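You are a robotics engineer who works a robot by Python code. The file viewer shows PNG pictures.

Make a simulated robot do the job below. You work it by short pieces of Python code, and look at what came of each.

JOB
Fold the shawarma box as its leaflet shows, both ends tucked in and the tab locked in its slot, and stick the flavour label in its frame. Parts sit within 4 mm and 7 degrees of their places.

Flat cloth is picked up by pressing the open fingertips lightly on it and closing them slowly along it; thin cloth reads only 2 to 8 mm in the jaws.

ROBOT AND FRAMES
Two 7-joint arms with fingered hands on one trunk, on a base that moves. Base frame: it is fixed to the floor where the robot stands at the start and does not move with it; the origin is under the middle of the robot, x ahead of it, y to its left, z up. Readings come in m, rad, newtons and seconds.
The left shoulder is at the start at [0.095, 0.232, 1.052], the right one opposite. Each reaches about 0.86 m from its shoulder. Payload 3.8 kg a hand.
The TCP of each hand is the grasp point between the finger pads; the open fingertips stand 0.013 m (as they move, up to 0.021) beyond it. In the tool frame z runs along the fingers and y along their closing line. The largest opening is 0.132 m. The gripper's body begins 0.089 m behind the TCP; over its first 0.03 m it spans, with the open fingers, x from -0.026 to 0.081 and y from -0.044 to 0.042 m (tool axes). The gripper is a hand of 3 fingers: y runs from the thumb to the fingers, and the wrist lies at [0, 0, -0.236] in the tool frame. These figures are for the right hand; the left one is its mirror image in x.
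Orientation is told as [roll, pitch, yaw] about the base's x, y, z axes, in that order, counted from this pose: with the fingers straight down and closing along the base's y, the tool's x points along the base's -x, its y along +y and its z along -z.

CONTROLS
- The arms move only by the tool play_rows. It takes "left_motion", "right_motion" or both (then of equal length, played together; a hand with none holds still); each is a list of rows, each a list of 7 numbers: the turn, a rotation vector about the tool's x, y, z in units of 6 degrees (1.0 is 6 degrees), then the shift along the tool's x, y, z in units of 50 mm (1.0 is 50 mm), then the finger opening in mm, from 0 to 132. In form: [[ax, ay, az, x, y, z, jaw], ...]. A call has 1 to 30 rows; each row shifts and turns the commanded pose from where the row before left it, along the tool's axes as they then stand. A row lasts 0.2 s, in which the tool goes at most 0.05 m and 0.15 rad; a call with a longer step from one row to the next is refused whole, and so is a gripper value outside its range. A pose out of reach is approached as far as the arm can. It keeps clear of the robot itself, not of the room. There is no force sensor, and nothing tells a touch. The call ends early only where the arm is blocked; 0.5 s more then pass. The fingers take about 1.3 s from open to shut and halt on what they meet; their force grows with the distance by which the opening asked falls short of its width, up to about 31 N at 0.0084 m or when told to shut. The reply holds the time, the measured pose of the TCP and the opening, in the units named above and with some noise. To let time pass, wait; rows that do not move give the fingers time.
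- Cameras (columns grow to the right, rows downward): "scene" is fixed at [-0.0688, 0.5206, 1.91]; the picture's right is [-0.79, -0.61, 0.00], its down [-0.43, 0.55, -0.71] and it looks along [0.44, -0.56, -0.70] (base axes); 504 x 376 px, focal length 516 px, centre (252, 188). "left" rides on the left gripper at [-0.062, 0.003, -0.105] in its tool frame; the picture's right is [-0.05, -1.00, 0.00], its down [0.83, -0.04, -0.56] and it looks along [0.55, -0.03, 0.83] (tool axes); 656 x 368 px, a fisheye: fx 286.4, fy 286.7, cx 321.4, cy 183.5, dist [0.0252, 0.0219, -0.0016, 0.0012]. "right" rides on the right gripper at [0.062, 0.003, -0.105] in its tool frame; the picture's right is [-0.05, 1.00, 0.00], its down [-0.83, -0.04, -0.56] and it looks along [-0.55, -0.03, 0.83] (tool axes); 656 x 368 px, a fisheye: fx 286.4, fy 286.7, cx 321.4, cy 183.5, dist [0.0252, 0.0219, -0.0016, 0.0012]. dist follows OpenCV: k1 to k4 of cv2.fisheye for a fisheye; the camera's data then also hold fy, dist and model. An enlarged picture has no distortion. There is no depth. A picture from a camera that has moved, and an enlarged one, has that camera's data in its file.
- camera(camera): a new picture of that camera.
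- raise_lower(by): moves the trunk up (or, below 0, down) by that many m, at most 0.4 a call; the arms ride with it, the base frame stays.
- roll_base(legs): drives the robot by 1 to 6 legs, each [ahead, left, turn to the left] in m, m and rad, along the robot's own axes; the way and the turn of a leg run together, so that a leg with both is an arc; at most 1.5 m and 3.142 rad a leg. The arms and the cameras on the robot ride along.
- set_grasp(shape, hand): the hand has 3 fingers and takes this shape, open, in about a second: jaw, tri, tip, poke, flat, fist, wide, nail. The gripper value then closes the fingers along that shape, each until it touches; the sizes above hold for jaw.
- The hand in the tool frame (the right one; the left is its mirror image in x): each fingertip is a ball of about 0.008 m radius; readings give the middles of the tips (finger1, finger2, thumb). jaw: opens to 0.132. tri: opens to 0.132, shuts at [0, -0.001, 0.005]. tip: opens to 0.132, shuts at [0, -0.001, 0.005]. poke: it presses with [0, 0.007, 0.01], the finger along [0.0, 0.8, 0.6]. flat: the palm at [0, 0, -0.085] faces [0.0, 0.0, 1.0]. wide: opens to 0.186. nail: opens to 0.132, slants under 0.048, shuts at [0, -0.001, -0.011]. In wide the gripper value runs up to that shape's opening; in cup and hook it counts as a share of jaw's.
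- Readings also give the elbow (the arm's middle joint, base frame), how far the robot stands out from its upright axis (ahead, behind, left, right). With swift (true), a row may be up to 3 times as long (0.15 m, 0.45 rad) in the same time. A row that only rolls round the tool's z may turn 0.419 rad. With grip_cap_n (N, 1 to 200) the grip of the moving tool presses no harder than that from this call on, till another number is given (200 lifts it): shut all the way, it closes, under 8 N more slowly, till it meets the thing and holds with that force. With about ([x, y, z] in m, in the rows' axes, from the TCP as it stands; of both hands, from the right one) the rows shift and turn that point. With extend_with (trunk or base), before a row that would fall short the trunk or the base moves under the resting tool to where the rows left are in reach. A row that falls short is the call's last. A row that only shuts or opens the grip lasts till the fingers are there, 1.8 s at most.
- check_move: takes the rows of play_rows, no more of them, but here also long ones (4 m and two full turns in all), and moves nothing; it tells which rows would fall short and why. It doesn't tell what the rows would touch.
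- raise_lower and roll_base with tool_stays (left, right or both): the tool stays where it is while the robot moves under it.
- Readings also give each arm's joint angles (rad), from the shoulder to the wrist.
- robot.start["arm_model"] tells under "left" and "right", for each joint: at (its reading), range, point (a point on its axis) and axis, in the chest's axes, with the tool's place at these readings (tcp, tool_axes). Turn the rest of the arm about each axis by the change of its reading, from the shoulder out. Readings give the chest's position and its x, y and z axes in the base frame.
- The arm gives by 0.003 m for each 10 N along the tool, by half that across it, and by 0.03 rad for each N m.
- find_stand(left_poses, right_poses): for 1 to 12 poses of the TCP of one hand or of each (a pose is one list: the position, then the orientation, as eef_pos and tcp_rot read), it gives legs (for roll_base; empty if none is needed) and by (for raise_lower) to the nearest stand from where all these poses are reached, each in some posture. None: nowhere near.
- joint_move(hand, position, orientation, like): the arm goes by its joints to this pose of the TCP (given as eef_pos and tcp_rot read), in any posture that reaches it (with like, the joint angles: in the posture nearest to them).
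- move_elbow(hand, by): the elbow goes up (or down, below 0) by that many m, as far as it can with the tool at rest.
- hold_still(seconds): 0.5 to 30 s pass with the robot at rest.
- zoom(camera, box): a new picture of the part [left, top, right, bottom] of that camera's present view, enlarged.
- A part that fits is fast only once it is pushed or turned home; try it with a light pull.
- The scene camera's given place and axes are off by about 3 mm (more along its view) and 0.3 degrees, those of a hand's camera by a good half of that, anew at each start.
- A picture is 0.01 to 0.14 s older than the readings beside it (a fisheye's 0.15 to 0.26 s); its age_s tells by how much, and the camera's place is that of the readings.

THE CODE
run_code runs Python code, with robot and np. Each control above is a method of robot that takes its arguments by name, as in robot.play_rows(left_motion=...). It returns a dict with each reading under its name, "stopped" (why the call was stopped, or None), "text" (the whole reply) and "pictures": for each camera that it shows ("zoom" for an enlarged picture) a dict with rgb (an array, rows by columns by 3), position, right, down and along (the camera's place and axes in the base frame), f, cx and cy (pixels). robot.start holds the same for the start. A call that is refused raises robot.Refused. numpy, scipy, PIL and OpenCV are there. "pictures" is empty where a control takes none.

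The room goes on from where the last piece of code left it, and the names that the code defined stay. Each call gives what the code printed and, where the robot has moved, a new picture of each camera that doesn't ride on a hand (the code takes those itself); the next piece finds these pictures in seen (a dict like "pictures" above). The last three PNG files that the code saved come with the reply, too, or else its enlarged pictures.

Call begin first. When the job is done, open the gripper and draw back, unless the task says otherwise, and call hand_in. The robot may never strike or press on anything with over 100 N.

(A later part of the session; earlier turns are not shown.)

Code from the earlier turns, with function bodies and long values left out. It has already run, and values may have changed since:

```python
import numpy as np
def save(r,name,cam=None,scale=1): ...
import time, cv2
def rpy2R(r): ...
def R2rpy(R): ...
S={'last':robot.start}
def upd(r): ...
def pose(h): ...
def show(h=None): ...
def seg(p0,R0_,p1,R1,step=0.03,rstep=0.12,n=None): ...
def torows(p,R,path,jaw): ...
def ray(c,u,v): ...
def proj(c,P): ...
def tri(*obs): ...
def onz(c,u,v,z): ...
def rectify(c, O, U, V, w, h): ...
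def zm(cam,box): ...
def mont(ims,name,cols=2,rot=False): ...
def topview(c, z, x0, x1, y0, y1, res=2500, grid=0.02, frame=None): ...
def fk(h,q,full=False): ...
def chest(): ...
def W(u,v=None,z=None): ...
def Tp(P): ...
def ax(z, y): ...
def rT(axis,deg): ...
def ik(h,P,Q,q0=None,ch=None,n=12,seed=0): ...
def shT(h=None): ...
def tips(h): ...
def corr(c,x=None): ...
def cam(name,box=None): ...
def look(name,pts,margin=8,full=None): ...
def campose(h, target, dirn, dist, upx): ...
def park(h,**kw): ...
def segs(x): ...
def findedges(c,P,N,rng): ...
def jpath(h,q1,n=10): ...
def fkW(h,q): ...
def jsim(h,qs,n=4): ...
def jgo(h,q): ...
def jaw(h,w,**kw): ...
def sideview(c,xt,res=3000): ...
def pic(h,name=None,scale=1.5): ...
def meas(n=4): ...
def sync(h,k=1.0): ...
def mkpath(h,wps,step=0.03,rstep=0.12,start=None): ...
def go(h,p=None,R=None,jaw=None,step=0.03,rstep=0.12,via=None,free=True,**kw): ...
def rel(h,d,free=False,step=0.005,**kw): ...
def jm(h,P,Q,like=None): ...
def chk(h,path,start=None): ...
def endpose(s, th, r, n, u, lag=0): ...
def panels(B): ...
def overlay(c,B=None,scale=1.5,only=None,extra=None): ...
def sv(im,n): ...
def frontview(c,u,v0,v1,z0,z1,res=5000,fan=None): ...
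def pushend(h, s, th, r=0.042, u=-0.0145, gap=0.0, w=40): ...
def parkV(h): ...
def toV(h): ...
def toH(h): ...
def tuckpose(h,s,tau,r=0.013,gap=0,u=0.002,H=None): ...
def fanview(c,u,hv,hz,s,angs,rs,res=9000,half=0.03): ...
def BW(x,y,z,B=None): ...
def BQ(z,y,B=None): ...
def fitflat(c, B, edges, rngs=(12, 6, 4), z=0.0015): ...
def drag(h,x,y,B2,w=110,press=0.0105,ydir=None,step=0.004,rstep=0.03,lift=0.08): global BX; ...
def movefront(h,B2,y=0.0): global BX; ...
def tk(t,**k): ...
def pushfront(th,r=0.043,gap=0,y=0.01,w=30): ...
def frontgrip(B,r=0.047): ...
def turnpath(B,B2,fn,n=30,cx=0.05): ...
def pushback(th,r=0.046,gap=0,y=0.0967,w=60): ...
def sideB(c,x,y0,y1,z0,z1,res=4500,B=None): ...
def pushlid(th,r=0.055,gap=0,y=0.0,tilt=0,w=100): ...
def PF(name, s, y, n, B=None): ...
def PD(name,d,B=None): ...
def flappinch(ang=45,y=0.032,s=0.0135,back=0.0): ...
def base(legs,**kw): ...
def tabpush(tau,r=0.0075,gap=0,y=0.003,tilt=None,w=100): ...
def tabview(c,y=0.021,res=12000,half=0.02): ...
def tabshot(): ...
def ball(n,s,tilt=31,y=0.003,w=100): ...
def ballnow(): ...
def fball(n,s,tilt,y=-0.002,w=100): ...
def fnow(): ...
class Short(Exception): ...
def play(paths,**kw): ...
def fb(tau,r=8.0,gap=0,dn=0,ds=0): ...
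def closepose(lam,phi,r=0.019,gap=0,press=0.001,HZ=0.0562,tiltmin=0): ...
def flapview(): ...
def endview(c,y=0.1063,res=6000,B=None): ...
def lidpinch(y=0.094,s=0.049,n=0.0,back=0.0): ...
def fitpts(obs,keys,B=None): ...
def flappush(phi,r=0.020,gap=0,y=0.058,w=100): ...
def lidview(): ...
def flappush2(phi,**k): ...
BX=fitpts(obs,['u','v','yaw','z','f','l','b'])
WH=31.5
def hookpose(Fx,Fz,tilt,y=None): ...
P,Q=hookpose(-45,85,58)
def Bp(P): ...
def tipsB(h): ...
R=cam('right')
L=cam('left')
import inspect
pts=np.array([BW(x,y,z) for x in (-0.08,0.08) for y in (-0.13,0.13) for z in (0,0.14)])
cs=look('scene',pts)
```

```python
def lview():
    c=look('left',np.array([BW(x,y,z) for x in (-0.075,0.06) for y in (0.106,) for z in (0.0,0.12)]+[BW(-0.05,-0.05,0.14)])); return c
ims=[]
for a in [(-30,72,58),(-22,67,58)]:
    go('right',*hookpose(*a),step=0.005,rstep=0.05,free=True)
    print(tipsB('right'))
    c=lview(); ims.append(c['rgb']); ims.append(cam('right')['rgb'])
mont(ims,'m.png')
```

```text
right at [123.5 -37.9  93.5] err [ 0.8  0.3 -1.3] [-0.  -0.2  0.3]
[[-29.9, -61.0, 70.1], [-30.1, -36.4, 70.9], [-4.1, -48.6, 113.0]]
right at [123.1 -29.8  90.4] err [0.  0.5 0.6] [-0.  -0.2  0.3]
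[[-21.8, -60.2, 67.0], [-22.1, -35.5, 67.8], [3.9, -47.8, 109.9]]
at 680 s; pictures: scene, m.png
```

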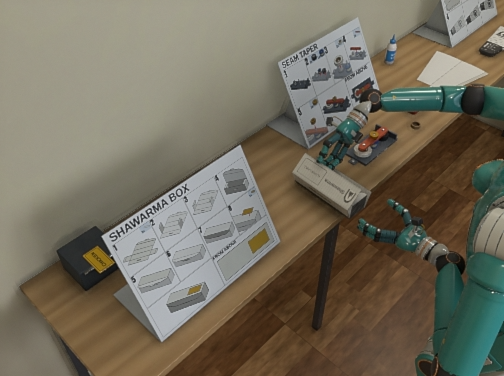

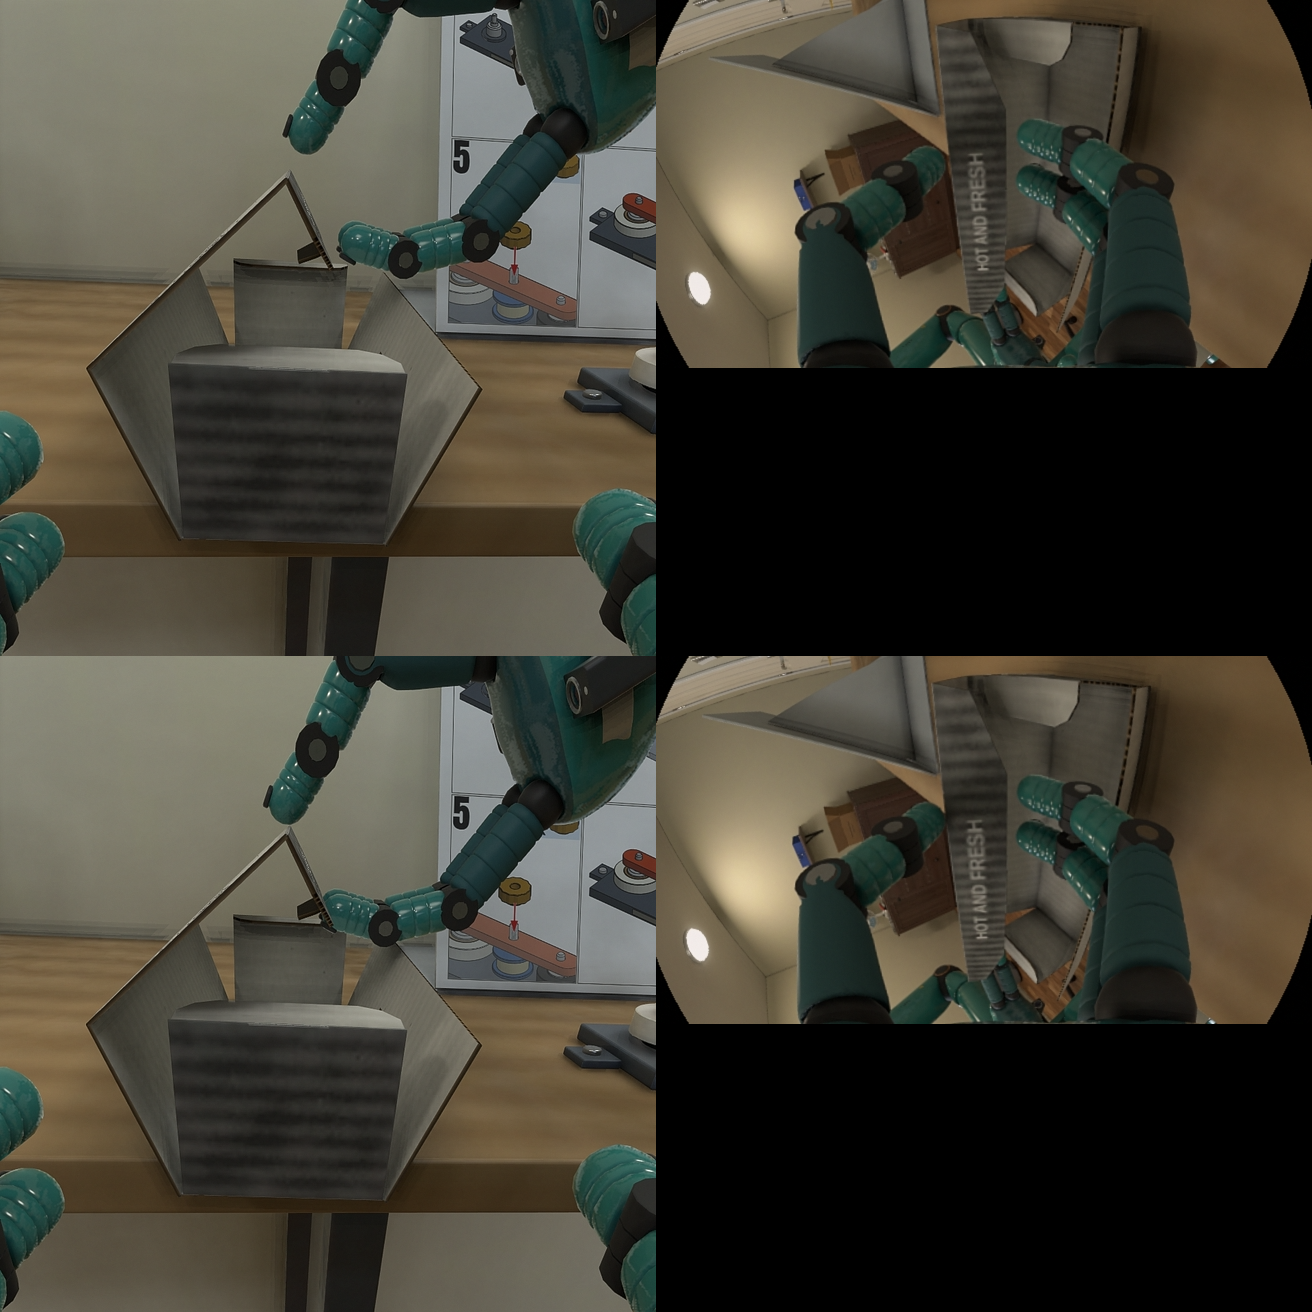

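```python
ims=[]
for a in [(-13,65,52),(-7,65.5,45)]:
    go('right',*hookpose(*a),step=0.003,rstep=0.04,free=True)
    print(tipsB('right'))
    c=lview(); ims.append(c['rgb']); ims.append(cam('right')['rgb'])
mont(ims,'m.png')
```

```text
right at [123.  -19.6  87.3] err [-0.7 -0.6  0.5] [-0.2  0.1 -0.1]
[[-14.1, -59.3, 64.9], [-14.1, -34.7, 65.8], [16.2, -47.4, 104.8]]
right at [125.7  -9.4  86.4] err [1.6 1.  0.6] [ 0.1 -0.  -0.1]
[[-6.4, -61.5, 65.4], [-6.3, -36.9, 66.4], [28.4, -49.6, 101.6]]
at 683 s; pictures: scene, m.png
```

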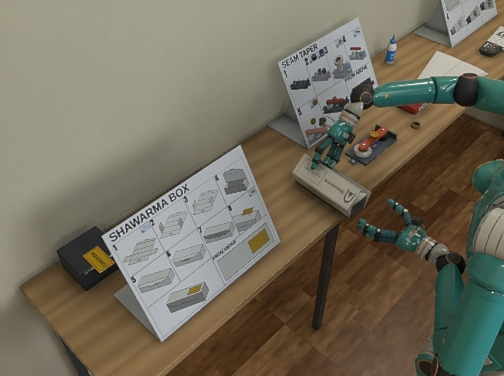

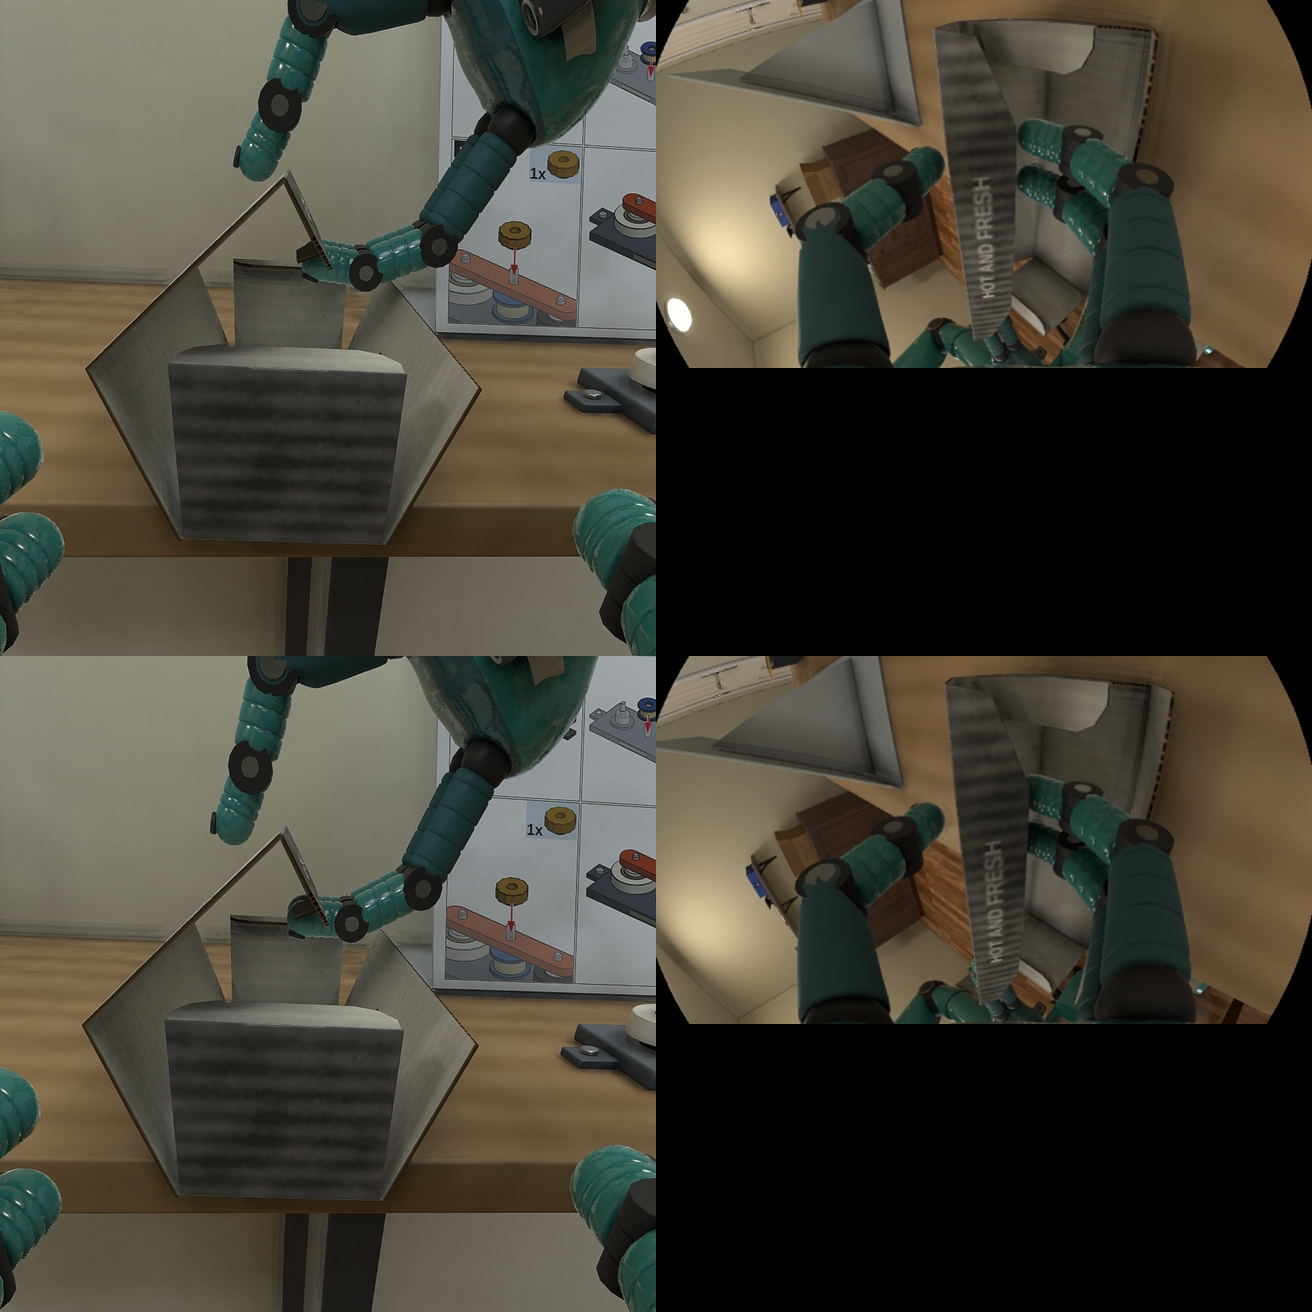

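```python
Qg=BQ([0,-1,0],[1,0,0]); GZ=0.017; GY=0.093
go('left',BW(0.0025,0.135,GZ),Qg,step=0.01,free=True)
go('left',BW(0.0025,0.105,GZ),Qg,step=0.006,free=True)
print(tipsB('left'),[np.round(t*1000,1) for t in tips('left')])
cl=pic('left','l.png')
sv(overlay(cl,only=['bot','f','b','eL','l','p']),'o.png')
```

```text
left at [-57.7  -4.6  18.2] err [1.1 0.1 1.2] [ 0.2 -0.1 -0.2]
left at [-27.9  -5.6  17.5] err [0.9 0.7 0.5] [ 0.2 -0.  -0.3]
[[66.3, 98.4, 29.2], [66.5, 97.1, 5.6], [-62.9, 99.7, 16.6]] [array([-19. ,  57.1,  29.2]), array([-17.6,  57.3,   5.6]), array([-27. , -71.8,  16.6])]
at 685 s; pictures: scene, l.png, o.png
```

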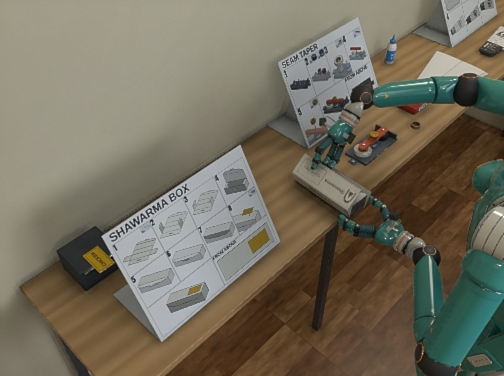

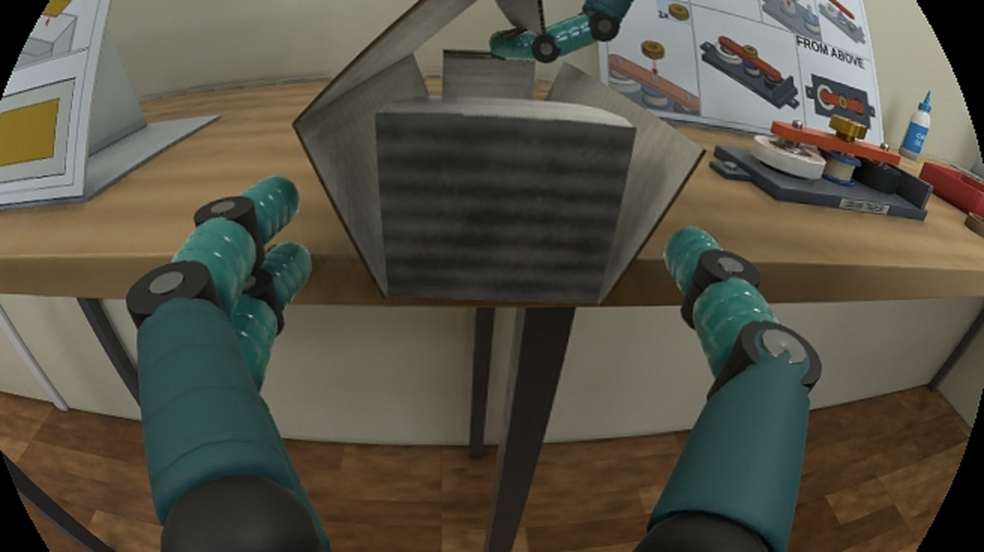

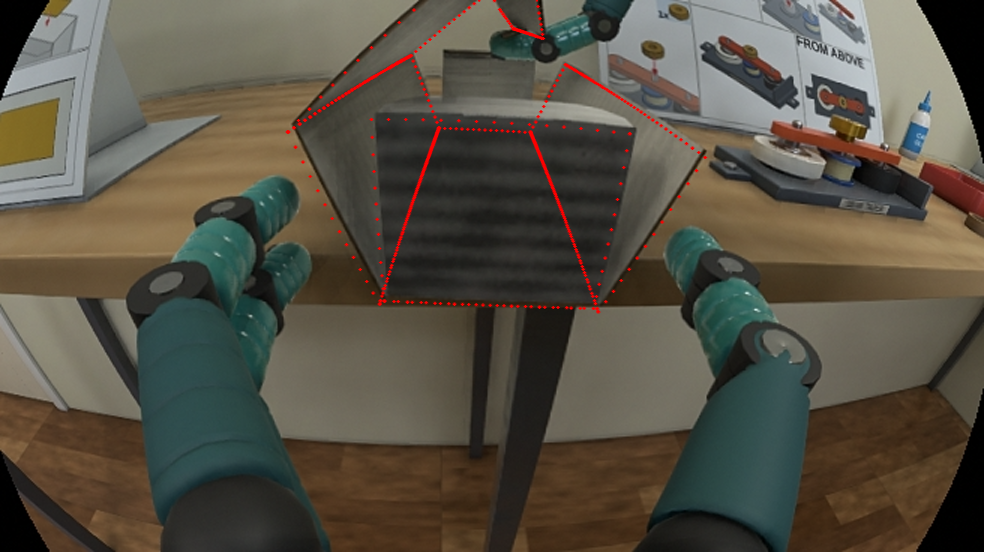

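```python
GZ=0.0205; GY=0.097
go('left',BW(0.001,GY,GZ),Qg,step=0.004,free=True)
jaw('left',92,grip_cap_n=14)
print(tipsB('left'),tipsB('right'))
def both(n='m.png'):
    a=cam('left'); b=cam('right'); 
    mont([cv2.resize(a['rgb'],None,fx=1.5,fy=1.5,interpolation=cv2.INTER_CUBIC),cv2.resize(b['rgb'],None,fx=1.5,fy=1.5,interpolation=cv2.INTER_CUBIC)],n,cols=1); return a,b
cl,cr=both()
```

```text
left at [-22.   -9.1  20.3] err [-1.  -1.  -0.2] [0.  0.  0.1]
[[53.3, 93.6, 32.3], [54.2, 92.2, 8.7], [-54.9, 91.9, 19.6]] [[-6.5, -61.2, 65.2], [-6.4, -36.6, 66.2], [28.2, -49.3, 101.4]]
at 688 s; pictures: scene, m.png
```

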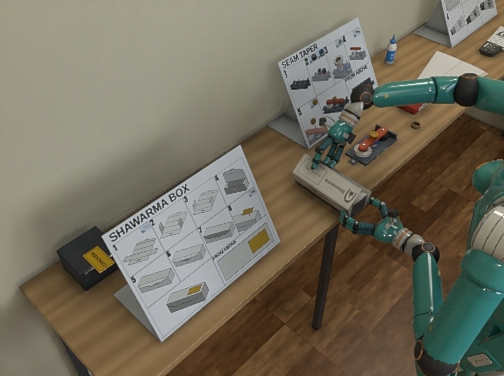

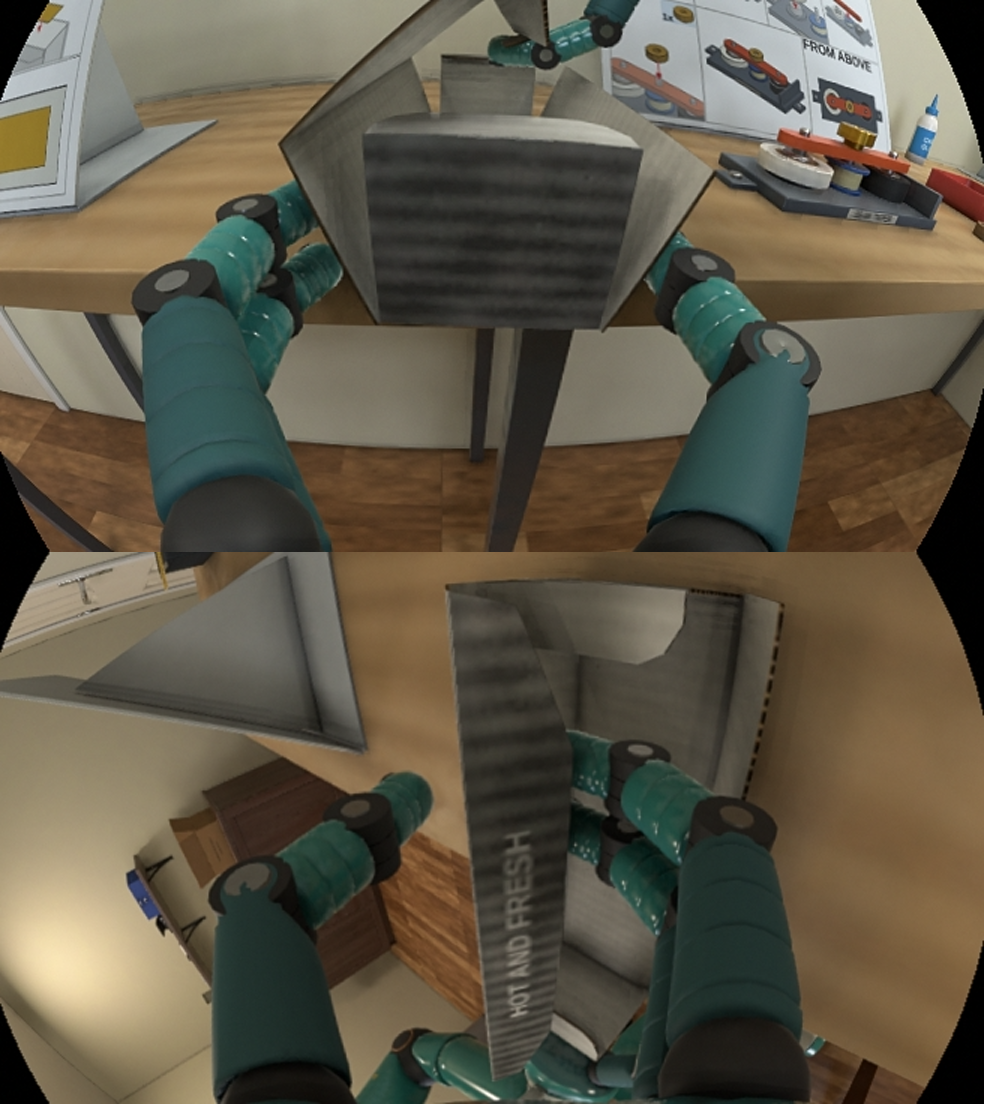

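```python
go('right',*hookpose(-10,69.5,45),step=0.003,free=True)
jaw('left',86,grip_cap_n=14)
go('right',*hookpose(-14.5,69.5,45),step=0.003,free=True)
jaw('left',80,grip_cap_n=14)
print(tipsB('left'),tipsB('right'))
cl,cr=both()
```

```text
right at [122.3 -12.5  89.8] err [-1.6  0.9 -0. ] [ 0.1 -0.1 -0. ]
right at [123.4 -17.6  88.2] err [-0.3  0.3 -1.6] [ 0.1 -0.1 -0. ]
[[51.6, 93.3, 31.5], [49.6, 92.7, 8.2], [-47.3, 94.3, 20.1]] [[-14.3, -59.5, 67.4], [-13.7, -35.9, 68.7], [20.4, -47.5, 103.6]]
at 692 s; pictures: scene, m.png
```

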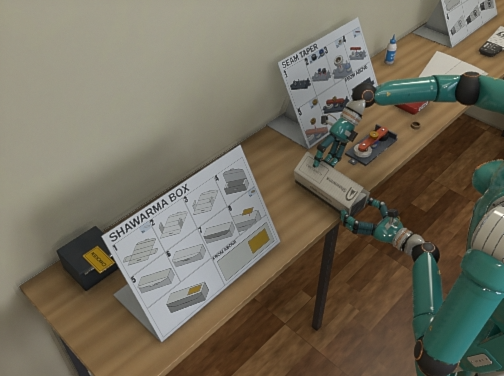

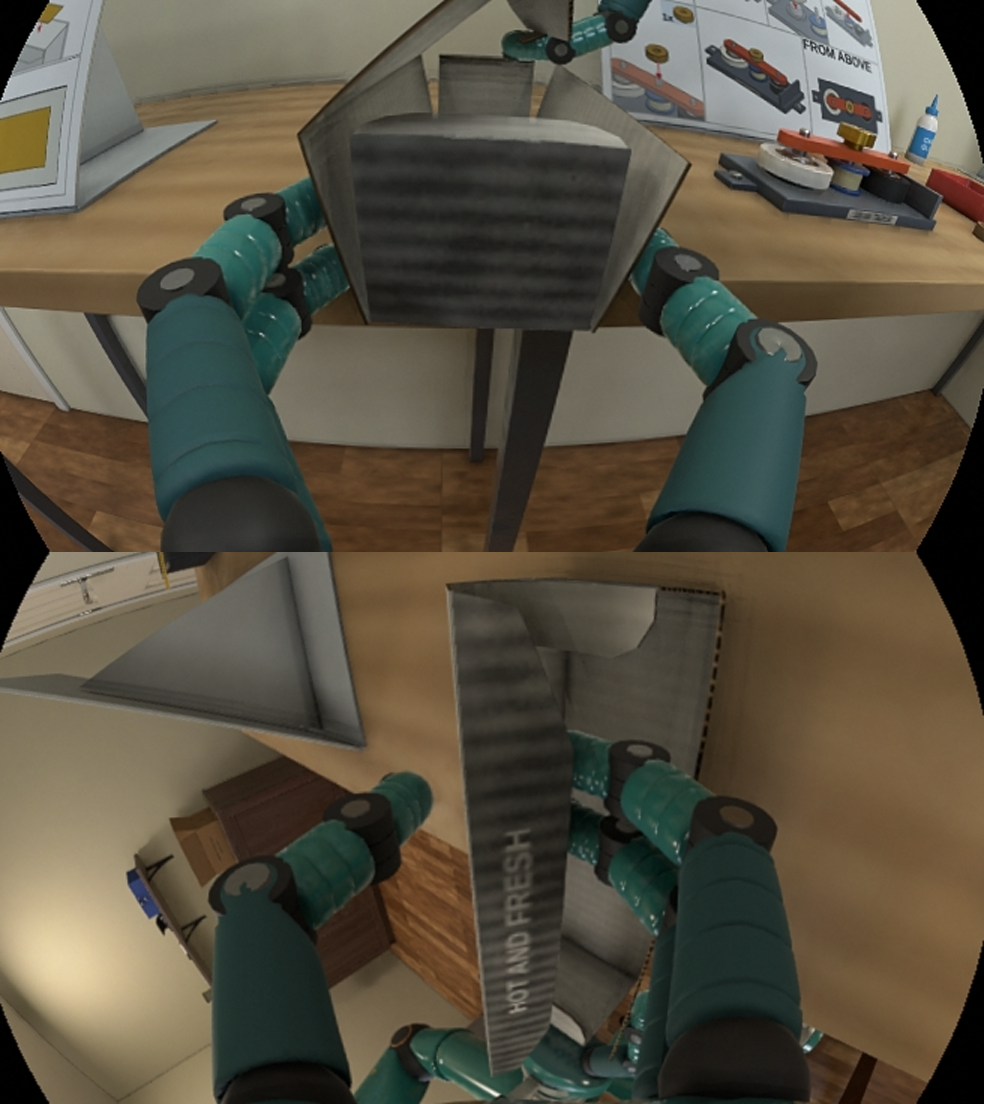

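```python
go('right',*hookpose(-18.5,70,45),step=0.003,free=True)
jaw('left',74,grip_cap_n=14)
go('right',*hookpose(-22.5,70,45),step=0.003,free=True)
r=jaw('left',0,grip_cap_n=14)
print(r['text'][:600])
print(tipsB('left'),tipsB('right'))
cl,cr=both()
```

```text
right at [124.3 -22.3  90.3] err [ 0.8 -0.4 -0. ] [ 0.1 -0.1 -0. ]
right at [121.5 -26.2  90.6] err [-1.8 -0.3  0.3] [-0.2  0.3  0. ]
time_s: 695.3
left_eef_pos: [0.3184, -0.4728, 0.822]
left_tcp_rot: [1.533, -1.566, -1.691]
left_gripper_width: 0.0637
left_shape: jaw
left_fingertips: [[-0.0125, 0.0404, 0.0053], [0.012, 0.0397, 0.0048], [0.0001, -0.0409, 0.0042]]
left_joint angles: [0.215, 0.429, -0.867, 1.99, 1.805, 0.942, -0.056]
left_elbow: [-0.0556, -0.1724, 0.8384]
right_eef_pos: [0.4591, -0.5068, 0.8922]
right_tcp_rot: [-0.783, -0.006, 2.979]
right_gripper_width: 0.0311
right_shape: jaw
right_fingertips: [[0.012, 0.0245, 0.0051], [-0.012, 0.0238, 0.0068], [0.0, -0.0256, 0.0042]]
right_joint angles: [1.504, 0.581, -1.114
[[41.8, 92.9, 33.2], [41.2, 93.4, 8.7], [-39.4, 93.7, 20.2]] [[-23.3, -58.2, 69.7], [-21.6, -34.2, 69.2], [11.6, -46.4, 105.8]]
at 695 s; pictures: scene, m.png
```

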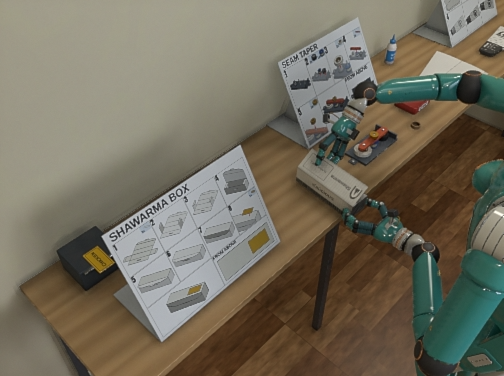

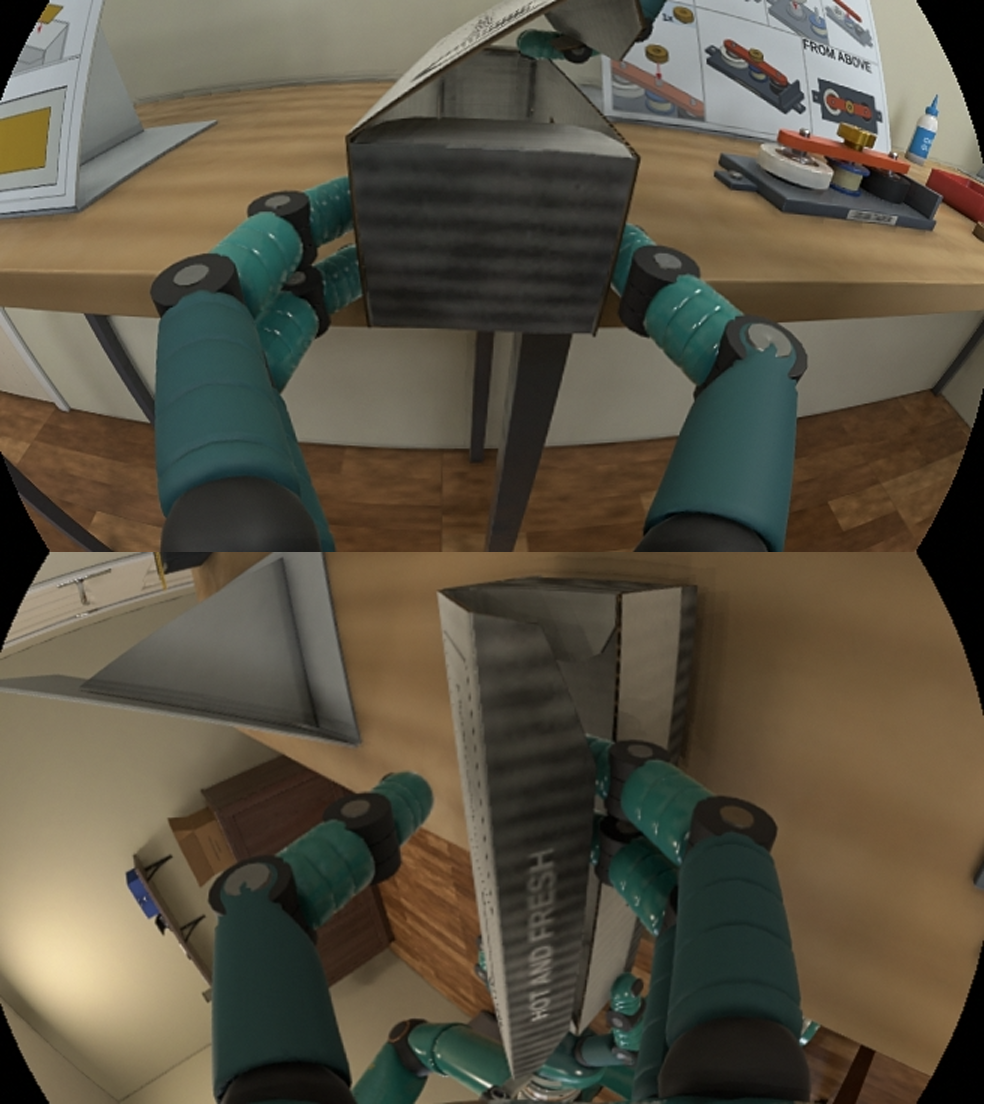

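```python
obs=[(cl,1.5,'b',0,106.3,(366,326)),(cl,1.5,'b',57.5,106.3,(347,136)),(cl,1.5,'f',0,-106.3,(597,335)),(cl,1.5,'f',56.6,-106.3,(638,157)),
(cl,1.5,'p',28.3,67,(622,58)),
(cr,1.5,'f',56.6,106.3,(620,41)),(cr,1.5,'f',0,106.3,(697,34)),(cr,1.5,'p',0,-106.3,(472,60)),(cr,1.5,'l',0,-106.3,(439,38)),(cr,1.5,'p',14,-102.5,(540,72)),(cr,1.5,'p',28.3,-67,(592,186))]
B2=fitpts(obs,['u','v','yaw','z','b','f','l','p'],dict(BX,b=90,f=90,l=52))
mont([overlay(cl,B2,only=['f','b','l','p','t','slot']),overlay(cr,B2,only=['f','b','l','p','t','slot'])],'m.png',cols=1)
```

```text
{'u': 0.0744, 'v': -0.0131, 'yaw': 87.4808, 'z': -0.0007, 'b': 89.3274, 'f': 90.5951, 'l': 54.562, 'p': 90.867} [ 2.9  1.  -0.2 -0.4 -0.4  0.3 -0.2 -2.2 -0.7  0.4  0.3  0.5 -2.5  4.   0.1 -6.4  4.3  0.9 -1.2 -5.3  1.3 12.8]
at 695 s; pictures: m.png
```

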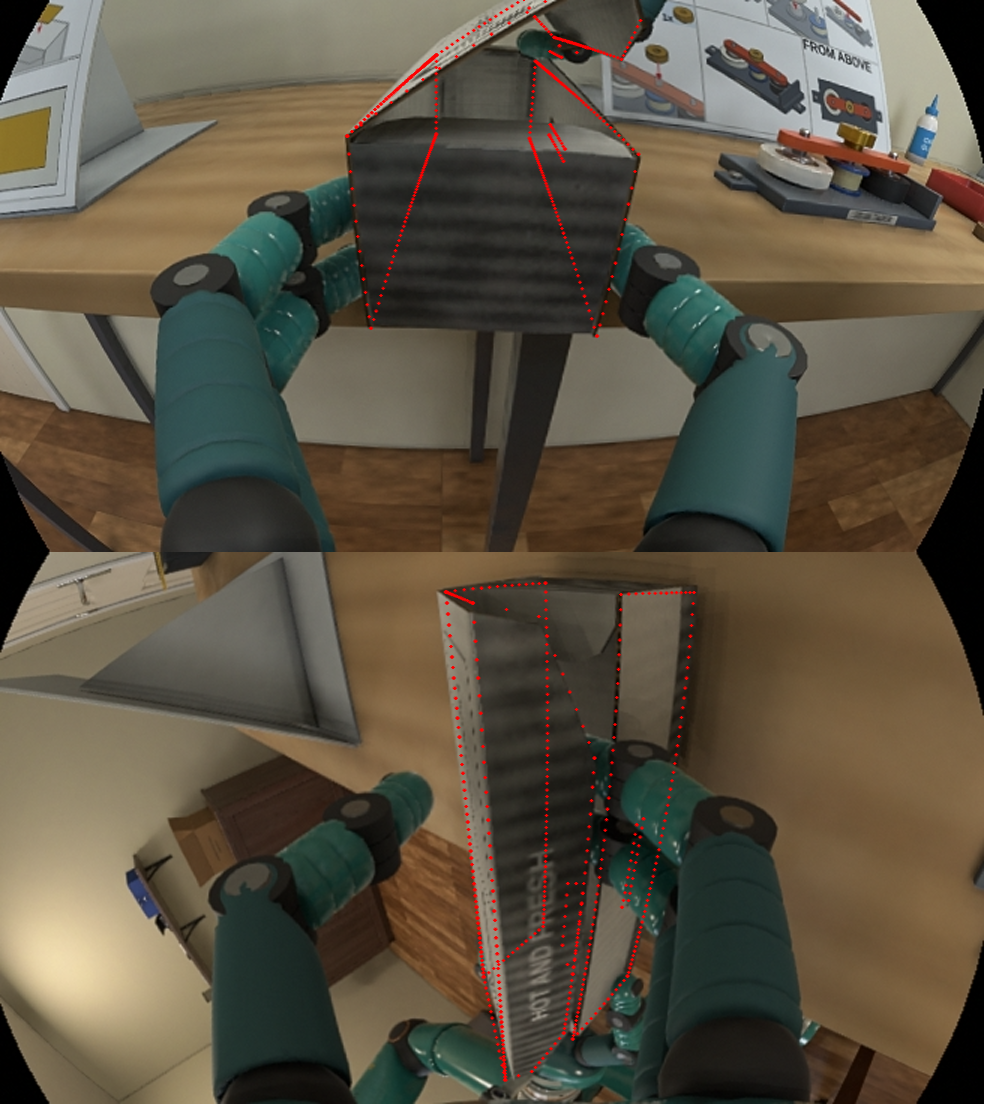

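```python
z1=cam('left',[260,0,440,110]); 
z2=cam('right',[280,0,480,130])
z3=look('scene',np.array([BW(x,y,z) for x in (-0.05,0.05) for y in (-0.115,0.115) for z in (0,0.1)]))
sv(z1['rgb'],'a.png'); sv(z2['rgb'],'b.png'); sv(overlay(z3,B2,scale=2,only=['bot','b','l','p']),'c.png')
print(z1['rgb'].shape,z2['rgb'].shape,z3['rgb'].shape)
```

```text
(656, 656, 3) (656, 656, 3) (376, 504, 3)
at 695 s; pictures: a.png, b.png, c.png
```

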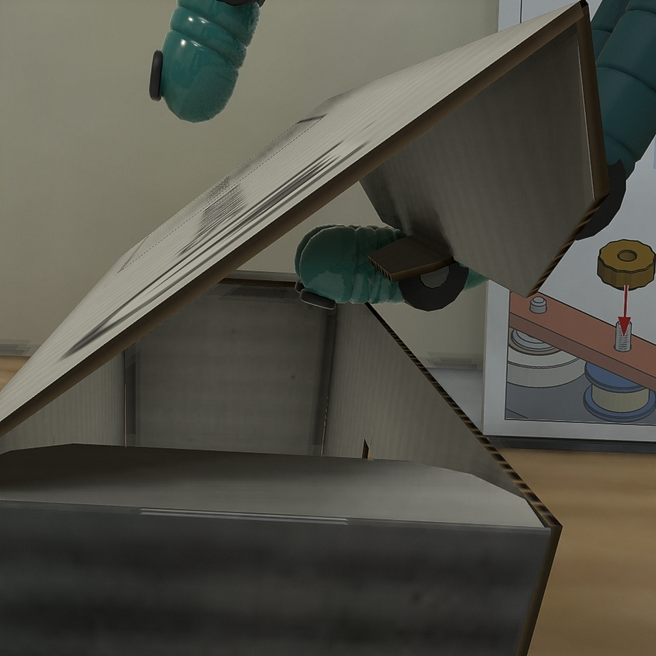

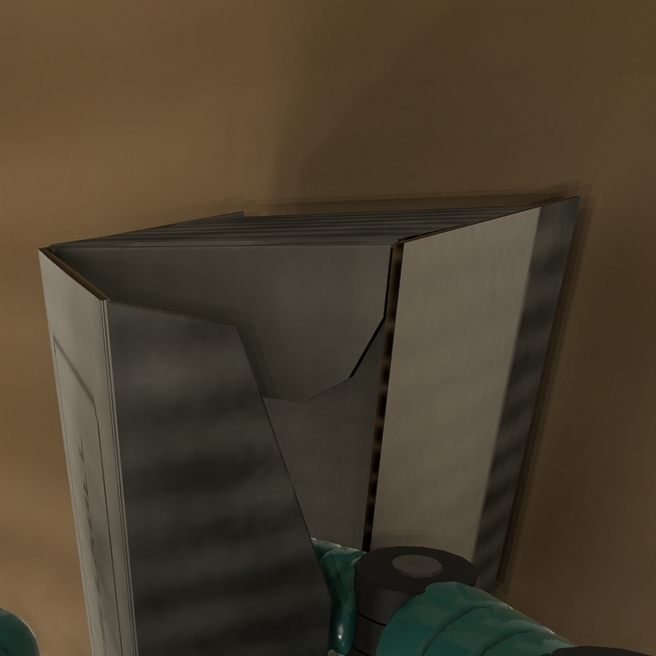

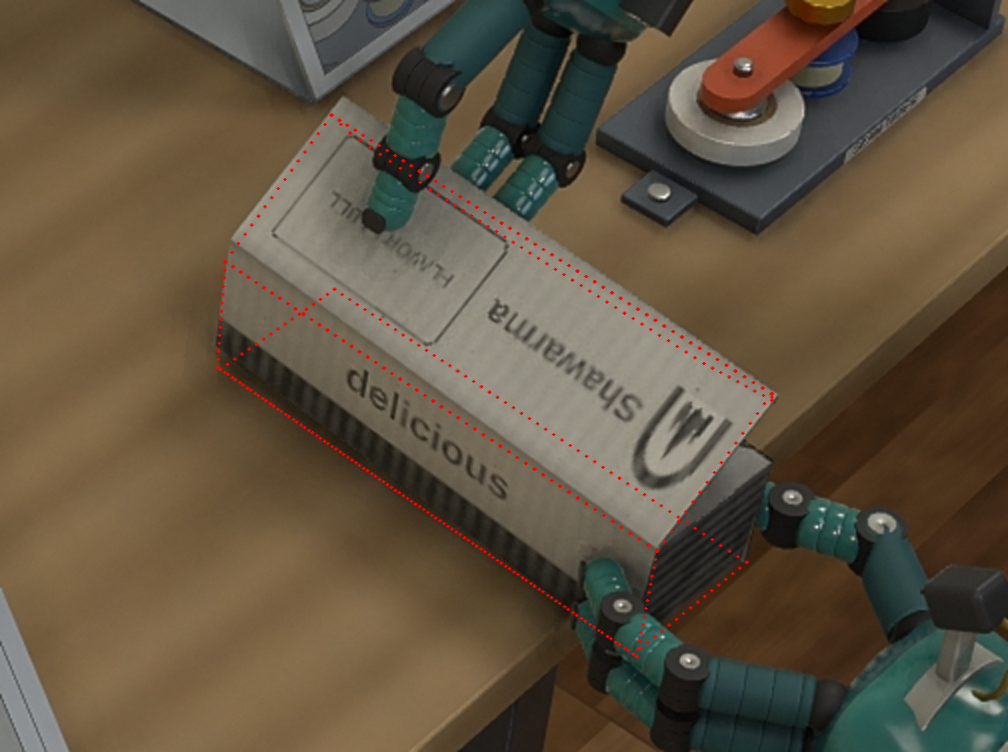

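```python
obs=[(cl,1.5,'b',0,106.3,(368,327)),(cl,1.5,'b',57.5,106.3,(347,136)),(cl,1.5,'f',0,-106.3,(597,335)),
(z1,1,'f',56.6,-106.3,(557,522)),(z1,1,'p',0,106.3,(583,5)),(z1,1,'p',14,102.5,(607,195)),(z1,1,'p',28.3,67,(528,295)),
(z2,1,'l',0,-106.3,(41,250)),(z2,1,'p',0,-106.3,(105,299)),(z2,1,'p',14,-102.5,(238,324)),(z2,1,'f',56.6,106.3,(398,242)),(z2,1,'f',0,106.3,(578,198)),(z2,1,'b',0,-106.3,(243,212)),
(z3,2,'l',0,-106.3,(232,238)),(z3,2,'p',0,-106.3,(343,96)),(z3,2,'p',0,106.3,(775,396)),(z3,2,'l',0,106.3,(658,547))]
B2=fitpts(obs,['u','v','yaw','z','b','f','l','p','roll','pitch'],dict(B2,roll=0,pitch=0))
for n,s,y in [('p',28.3,-48),('p',0,-48),('f',56.6,48),('t',11,0)]: print(n,Bp(PF(n,s/1000,y/1000,0,B2)))
print(tipsB('right'))
sv(overlay(z1,B2,scale=1,only=['f','b','l','p','t','slot']),'a.png')
```

```text
{'u': 0.0767, 'v': -0.0151, 'yaw': 86.5792, 'z': 0.0026, 'b': 90.3175, 'f': 91.0243, 'l': 54.1882, 'p': 95.359, 'roll': -1.8569, 'pitch': -0.4616} [ 3.3 -4.1  5.1 -1.6 -1.  -1.8 -1.2 -0.6  0.6  5.  -1.1 -1.4 10.1  3.   0.6 -2.2 -0.8 -0.  -2.4 -0.7  3.3  4.2  0.6  4.7 -1.7  2.3  0.3  1.1  0.7
  0.9  1.  -1.3 -0.7 -0.4]
p [-39.4 -46.1  77.6]
p [-25.4 -45.5 102.1]
f [-34.7 -46.7  60.5]
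t [-29.    1.6  71.4]
[[-23.3, -58.2, 69.7], [-21.6, -34.2, 69.2], [11.6, -46.4, 105.8]]
at 695 s; pictures: a.png
```

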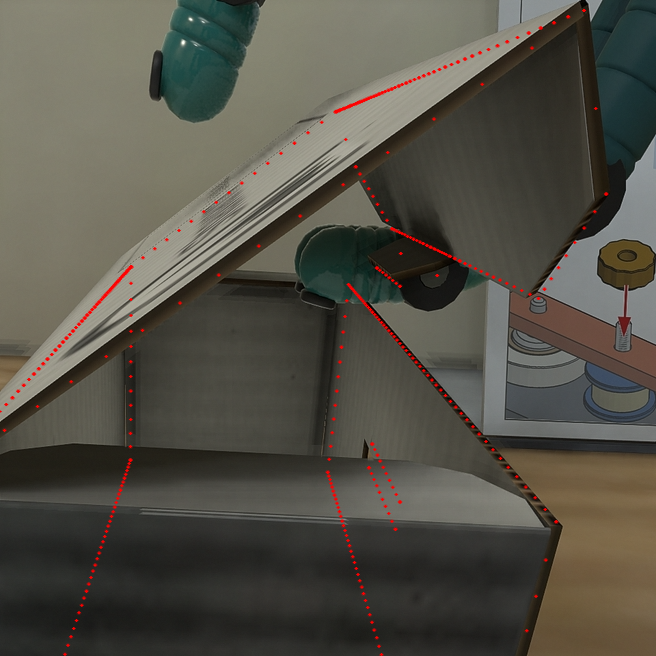

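```python
BX=dict(B2,z=-0.0007,roll=0,pitch=0,b=90,f=90)
def hookq(lam,phi,s=5,eps=1,slant=45,HZ=56.8):
    t=np.radians(lam); d=np.array([-np.sin(t),np.cos(t)]); n=np.array([np.cos(t),np.sin(t)])
    t2=np.radians(lam+phi); E=np.array([34.2,HZ])+70.1*d+28.3*np.array([-np.sin(t2),np.cos(t2)])
    sl=np.radians(slant); e=s*np.array([np.sin(sl),-np.cos(sl)])+8.2*np.array([-np.cos(sl),-np.sin(sl)])
    th=np.array([-49.5,-1])-e; L=np.linalg.norm(th); off=np.degrees(np.arctan2(th[1],-th[0]))
    tilt=lam-np.degrees(np.arccos((28.3*np.sin(np.radians(phi))+8.7-eps)/L))+off
    a=np.radians(tilt); yv=np.array([-np.cos(a),-np.sin(a)]); zv=np.array([np.sin(a),-np.cos(a)])
    F=E-e[0]*yv-e[1]*zv
    return F[0],F[1],tilt
for l,p in [(56,90),(58,80),(62,76),(66,74),(72,73),(80,70),(86,67),(90,65)]: print(l,p,np.round(hookq(l,p),1))
print(tipsB('right'))
go('right',*hookpose(-34,69,35),step=0.003,rstep=0.04,free=True)
print(tipsB('right'))
def see2():
    a=cam('left',[270,0,460,130]); b=cam('right'); 
    sv(a['rgb'],'a.png'); sv(cv2.resize(b['rgb'],None,fx=1.5,fy=1.5,interpolation=cv2.INTER_CUBIC),'b.png'); return a,b
z1,cr=see2()
```

```text
56 90 [-37.9  63.1  24.6]
58 80 [-42.1  63.5  25.9]
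62 76 [-44.1  59.4  29.1]
66 74 [-44.9  54.6  32.7]
72 73 [-44.7  46.6  38.5]
80 70 [-43.9  36.3  45.6]
86 67 [-42.8  28.8  50.7]
90 65 [-41.6  23.8  54.1]
[[-22.0, -57.5, 69.7], [-20.5, -33.5, 69.2], [12.8, -45.5, 105.8]]
right at [123.4 -36.   87.2] err [-0.1 -0.7  0.5] [ 0.1  0.2 -0.1]
[[-35.3, -59.8, 68.9], [-33.7, -35.8, 68.0], [5.2, -48.0, 98.5]]
at 697 s; pictures: scene, a.png, b.png
```

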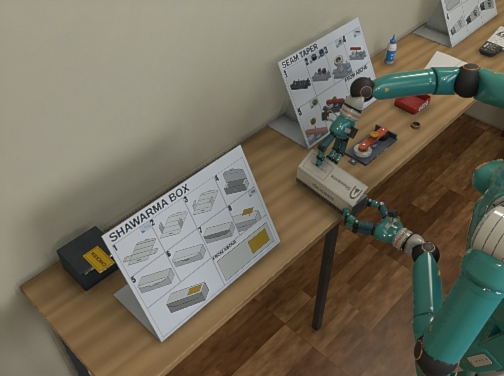

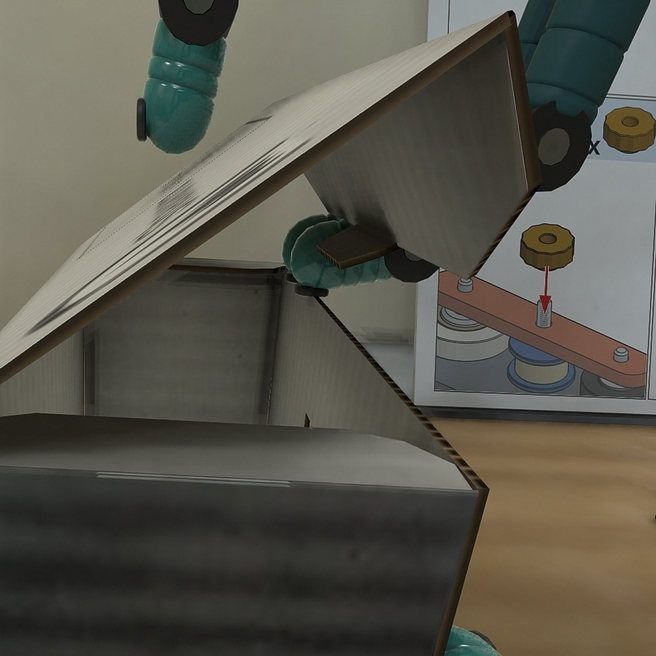

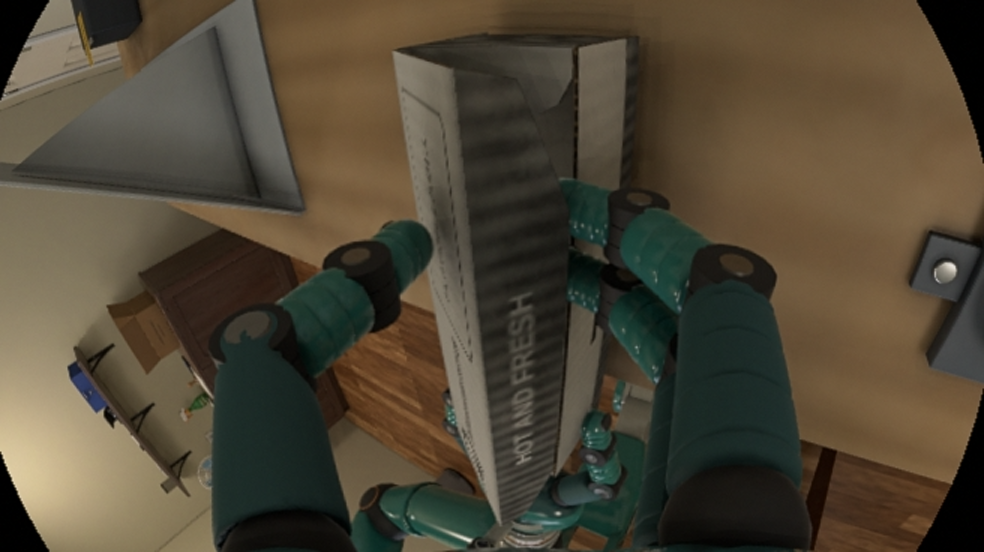

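```python
q=hookq(53.5,93,5,1.5); print(np.round(q,1))
go('right',*hookpose(*q),step=0.003,rstep=0.05,free=True)
print(tipsB('right'))
z1,cr=see2()
```

```text
[-36.5  65.4  21.2]
right at [124.6 -34.   78.5] err [ 1.   0.1 -0.1] [-0.2 -0.2 -0.3]
[[-37.4, -61.3, 64.8], [-37.2, -36.5, 65.4], [9.5, -48.9, 84.3]]
at 698 s; pictures: scene, a.png, b.png
```

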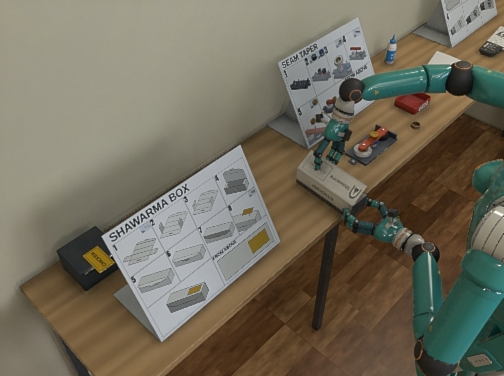

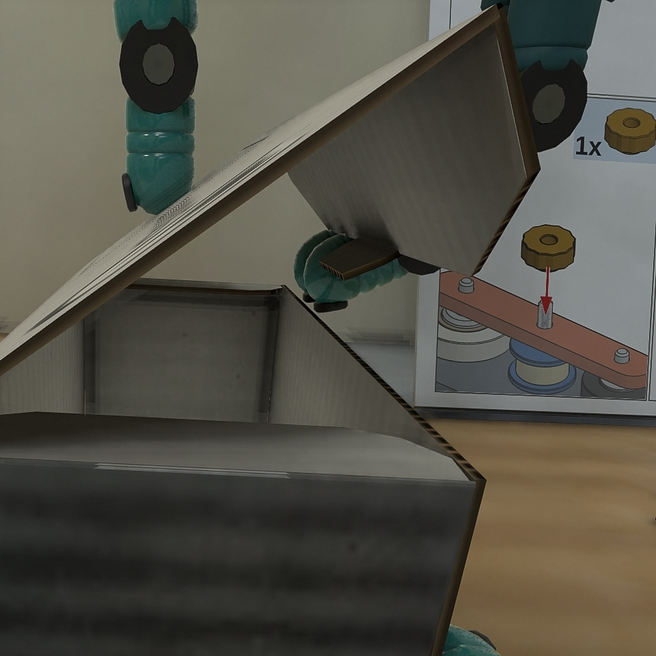

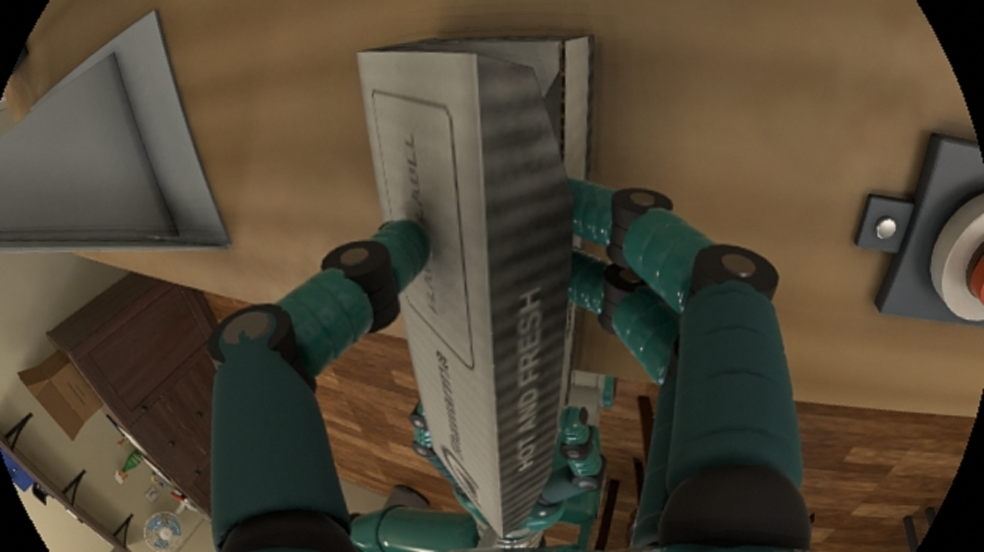

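```python
def hookrun(seq,eps=1.5,s=5):
    wps=[hookpose(*hookq(l,p,s,eps)) for l,p in seq]
    play({'right':mkpath('right',wps,0.005,0.08)},free=False); print(tipsB('right'))
hookrun([(54.5,86),(56,80),(59,76),(64,75)])
z1,cr=see2()
def fitflap(obs): return fitpts(obs,['l','p'])
```

```text
right at [123.7 -43.9  73.4] err [0.7 0.6 0.2] [-0.1 -0.2  0.1]
[[-44.5, -61.3, 57.1], [-42.7, -36.5, 57.7], [-1.6, -48.4, 83.2]]
at 700 s; pictures: scene, a.png, b.png
```

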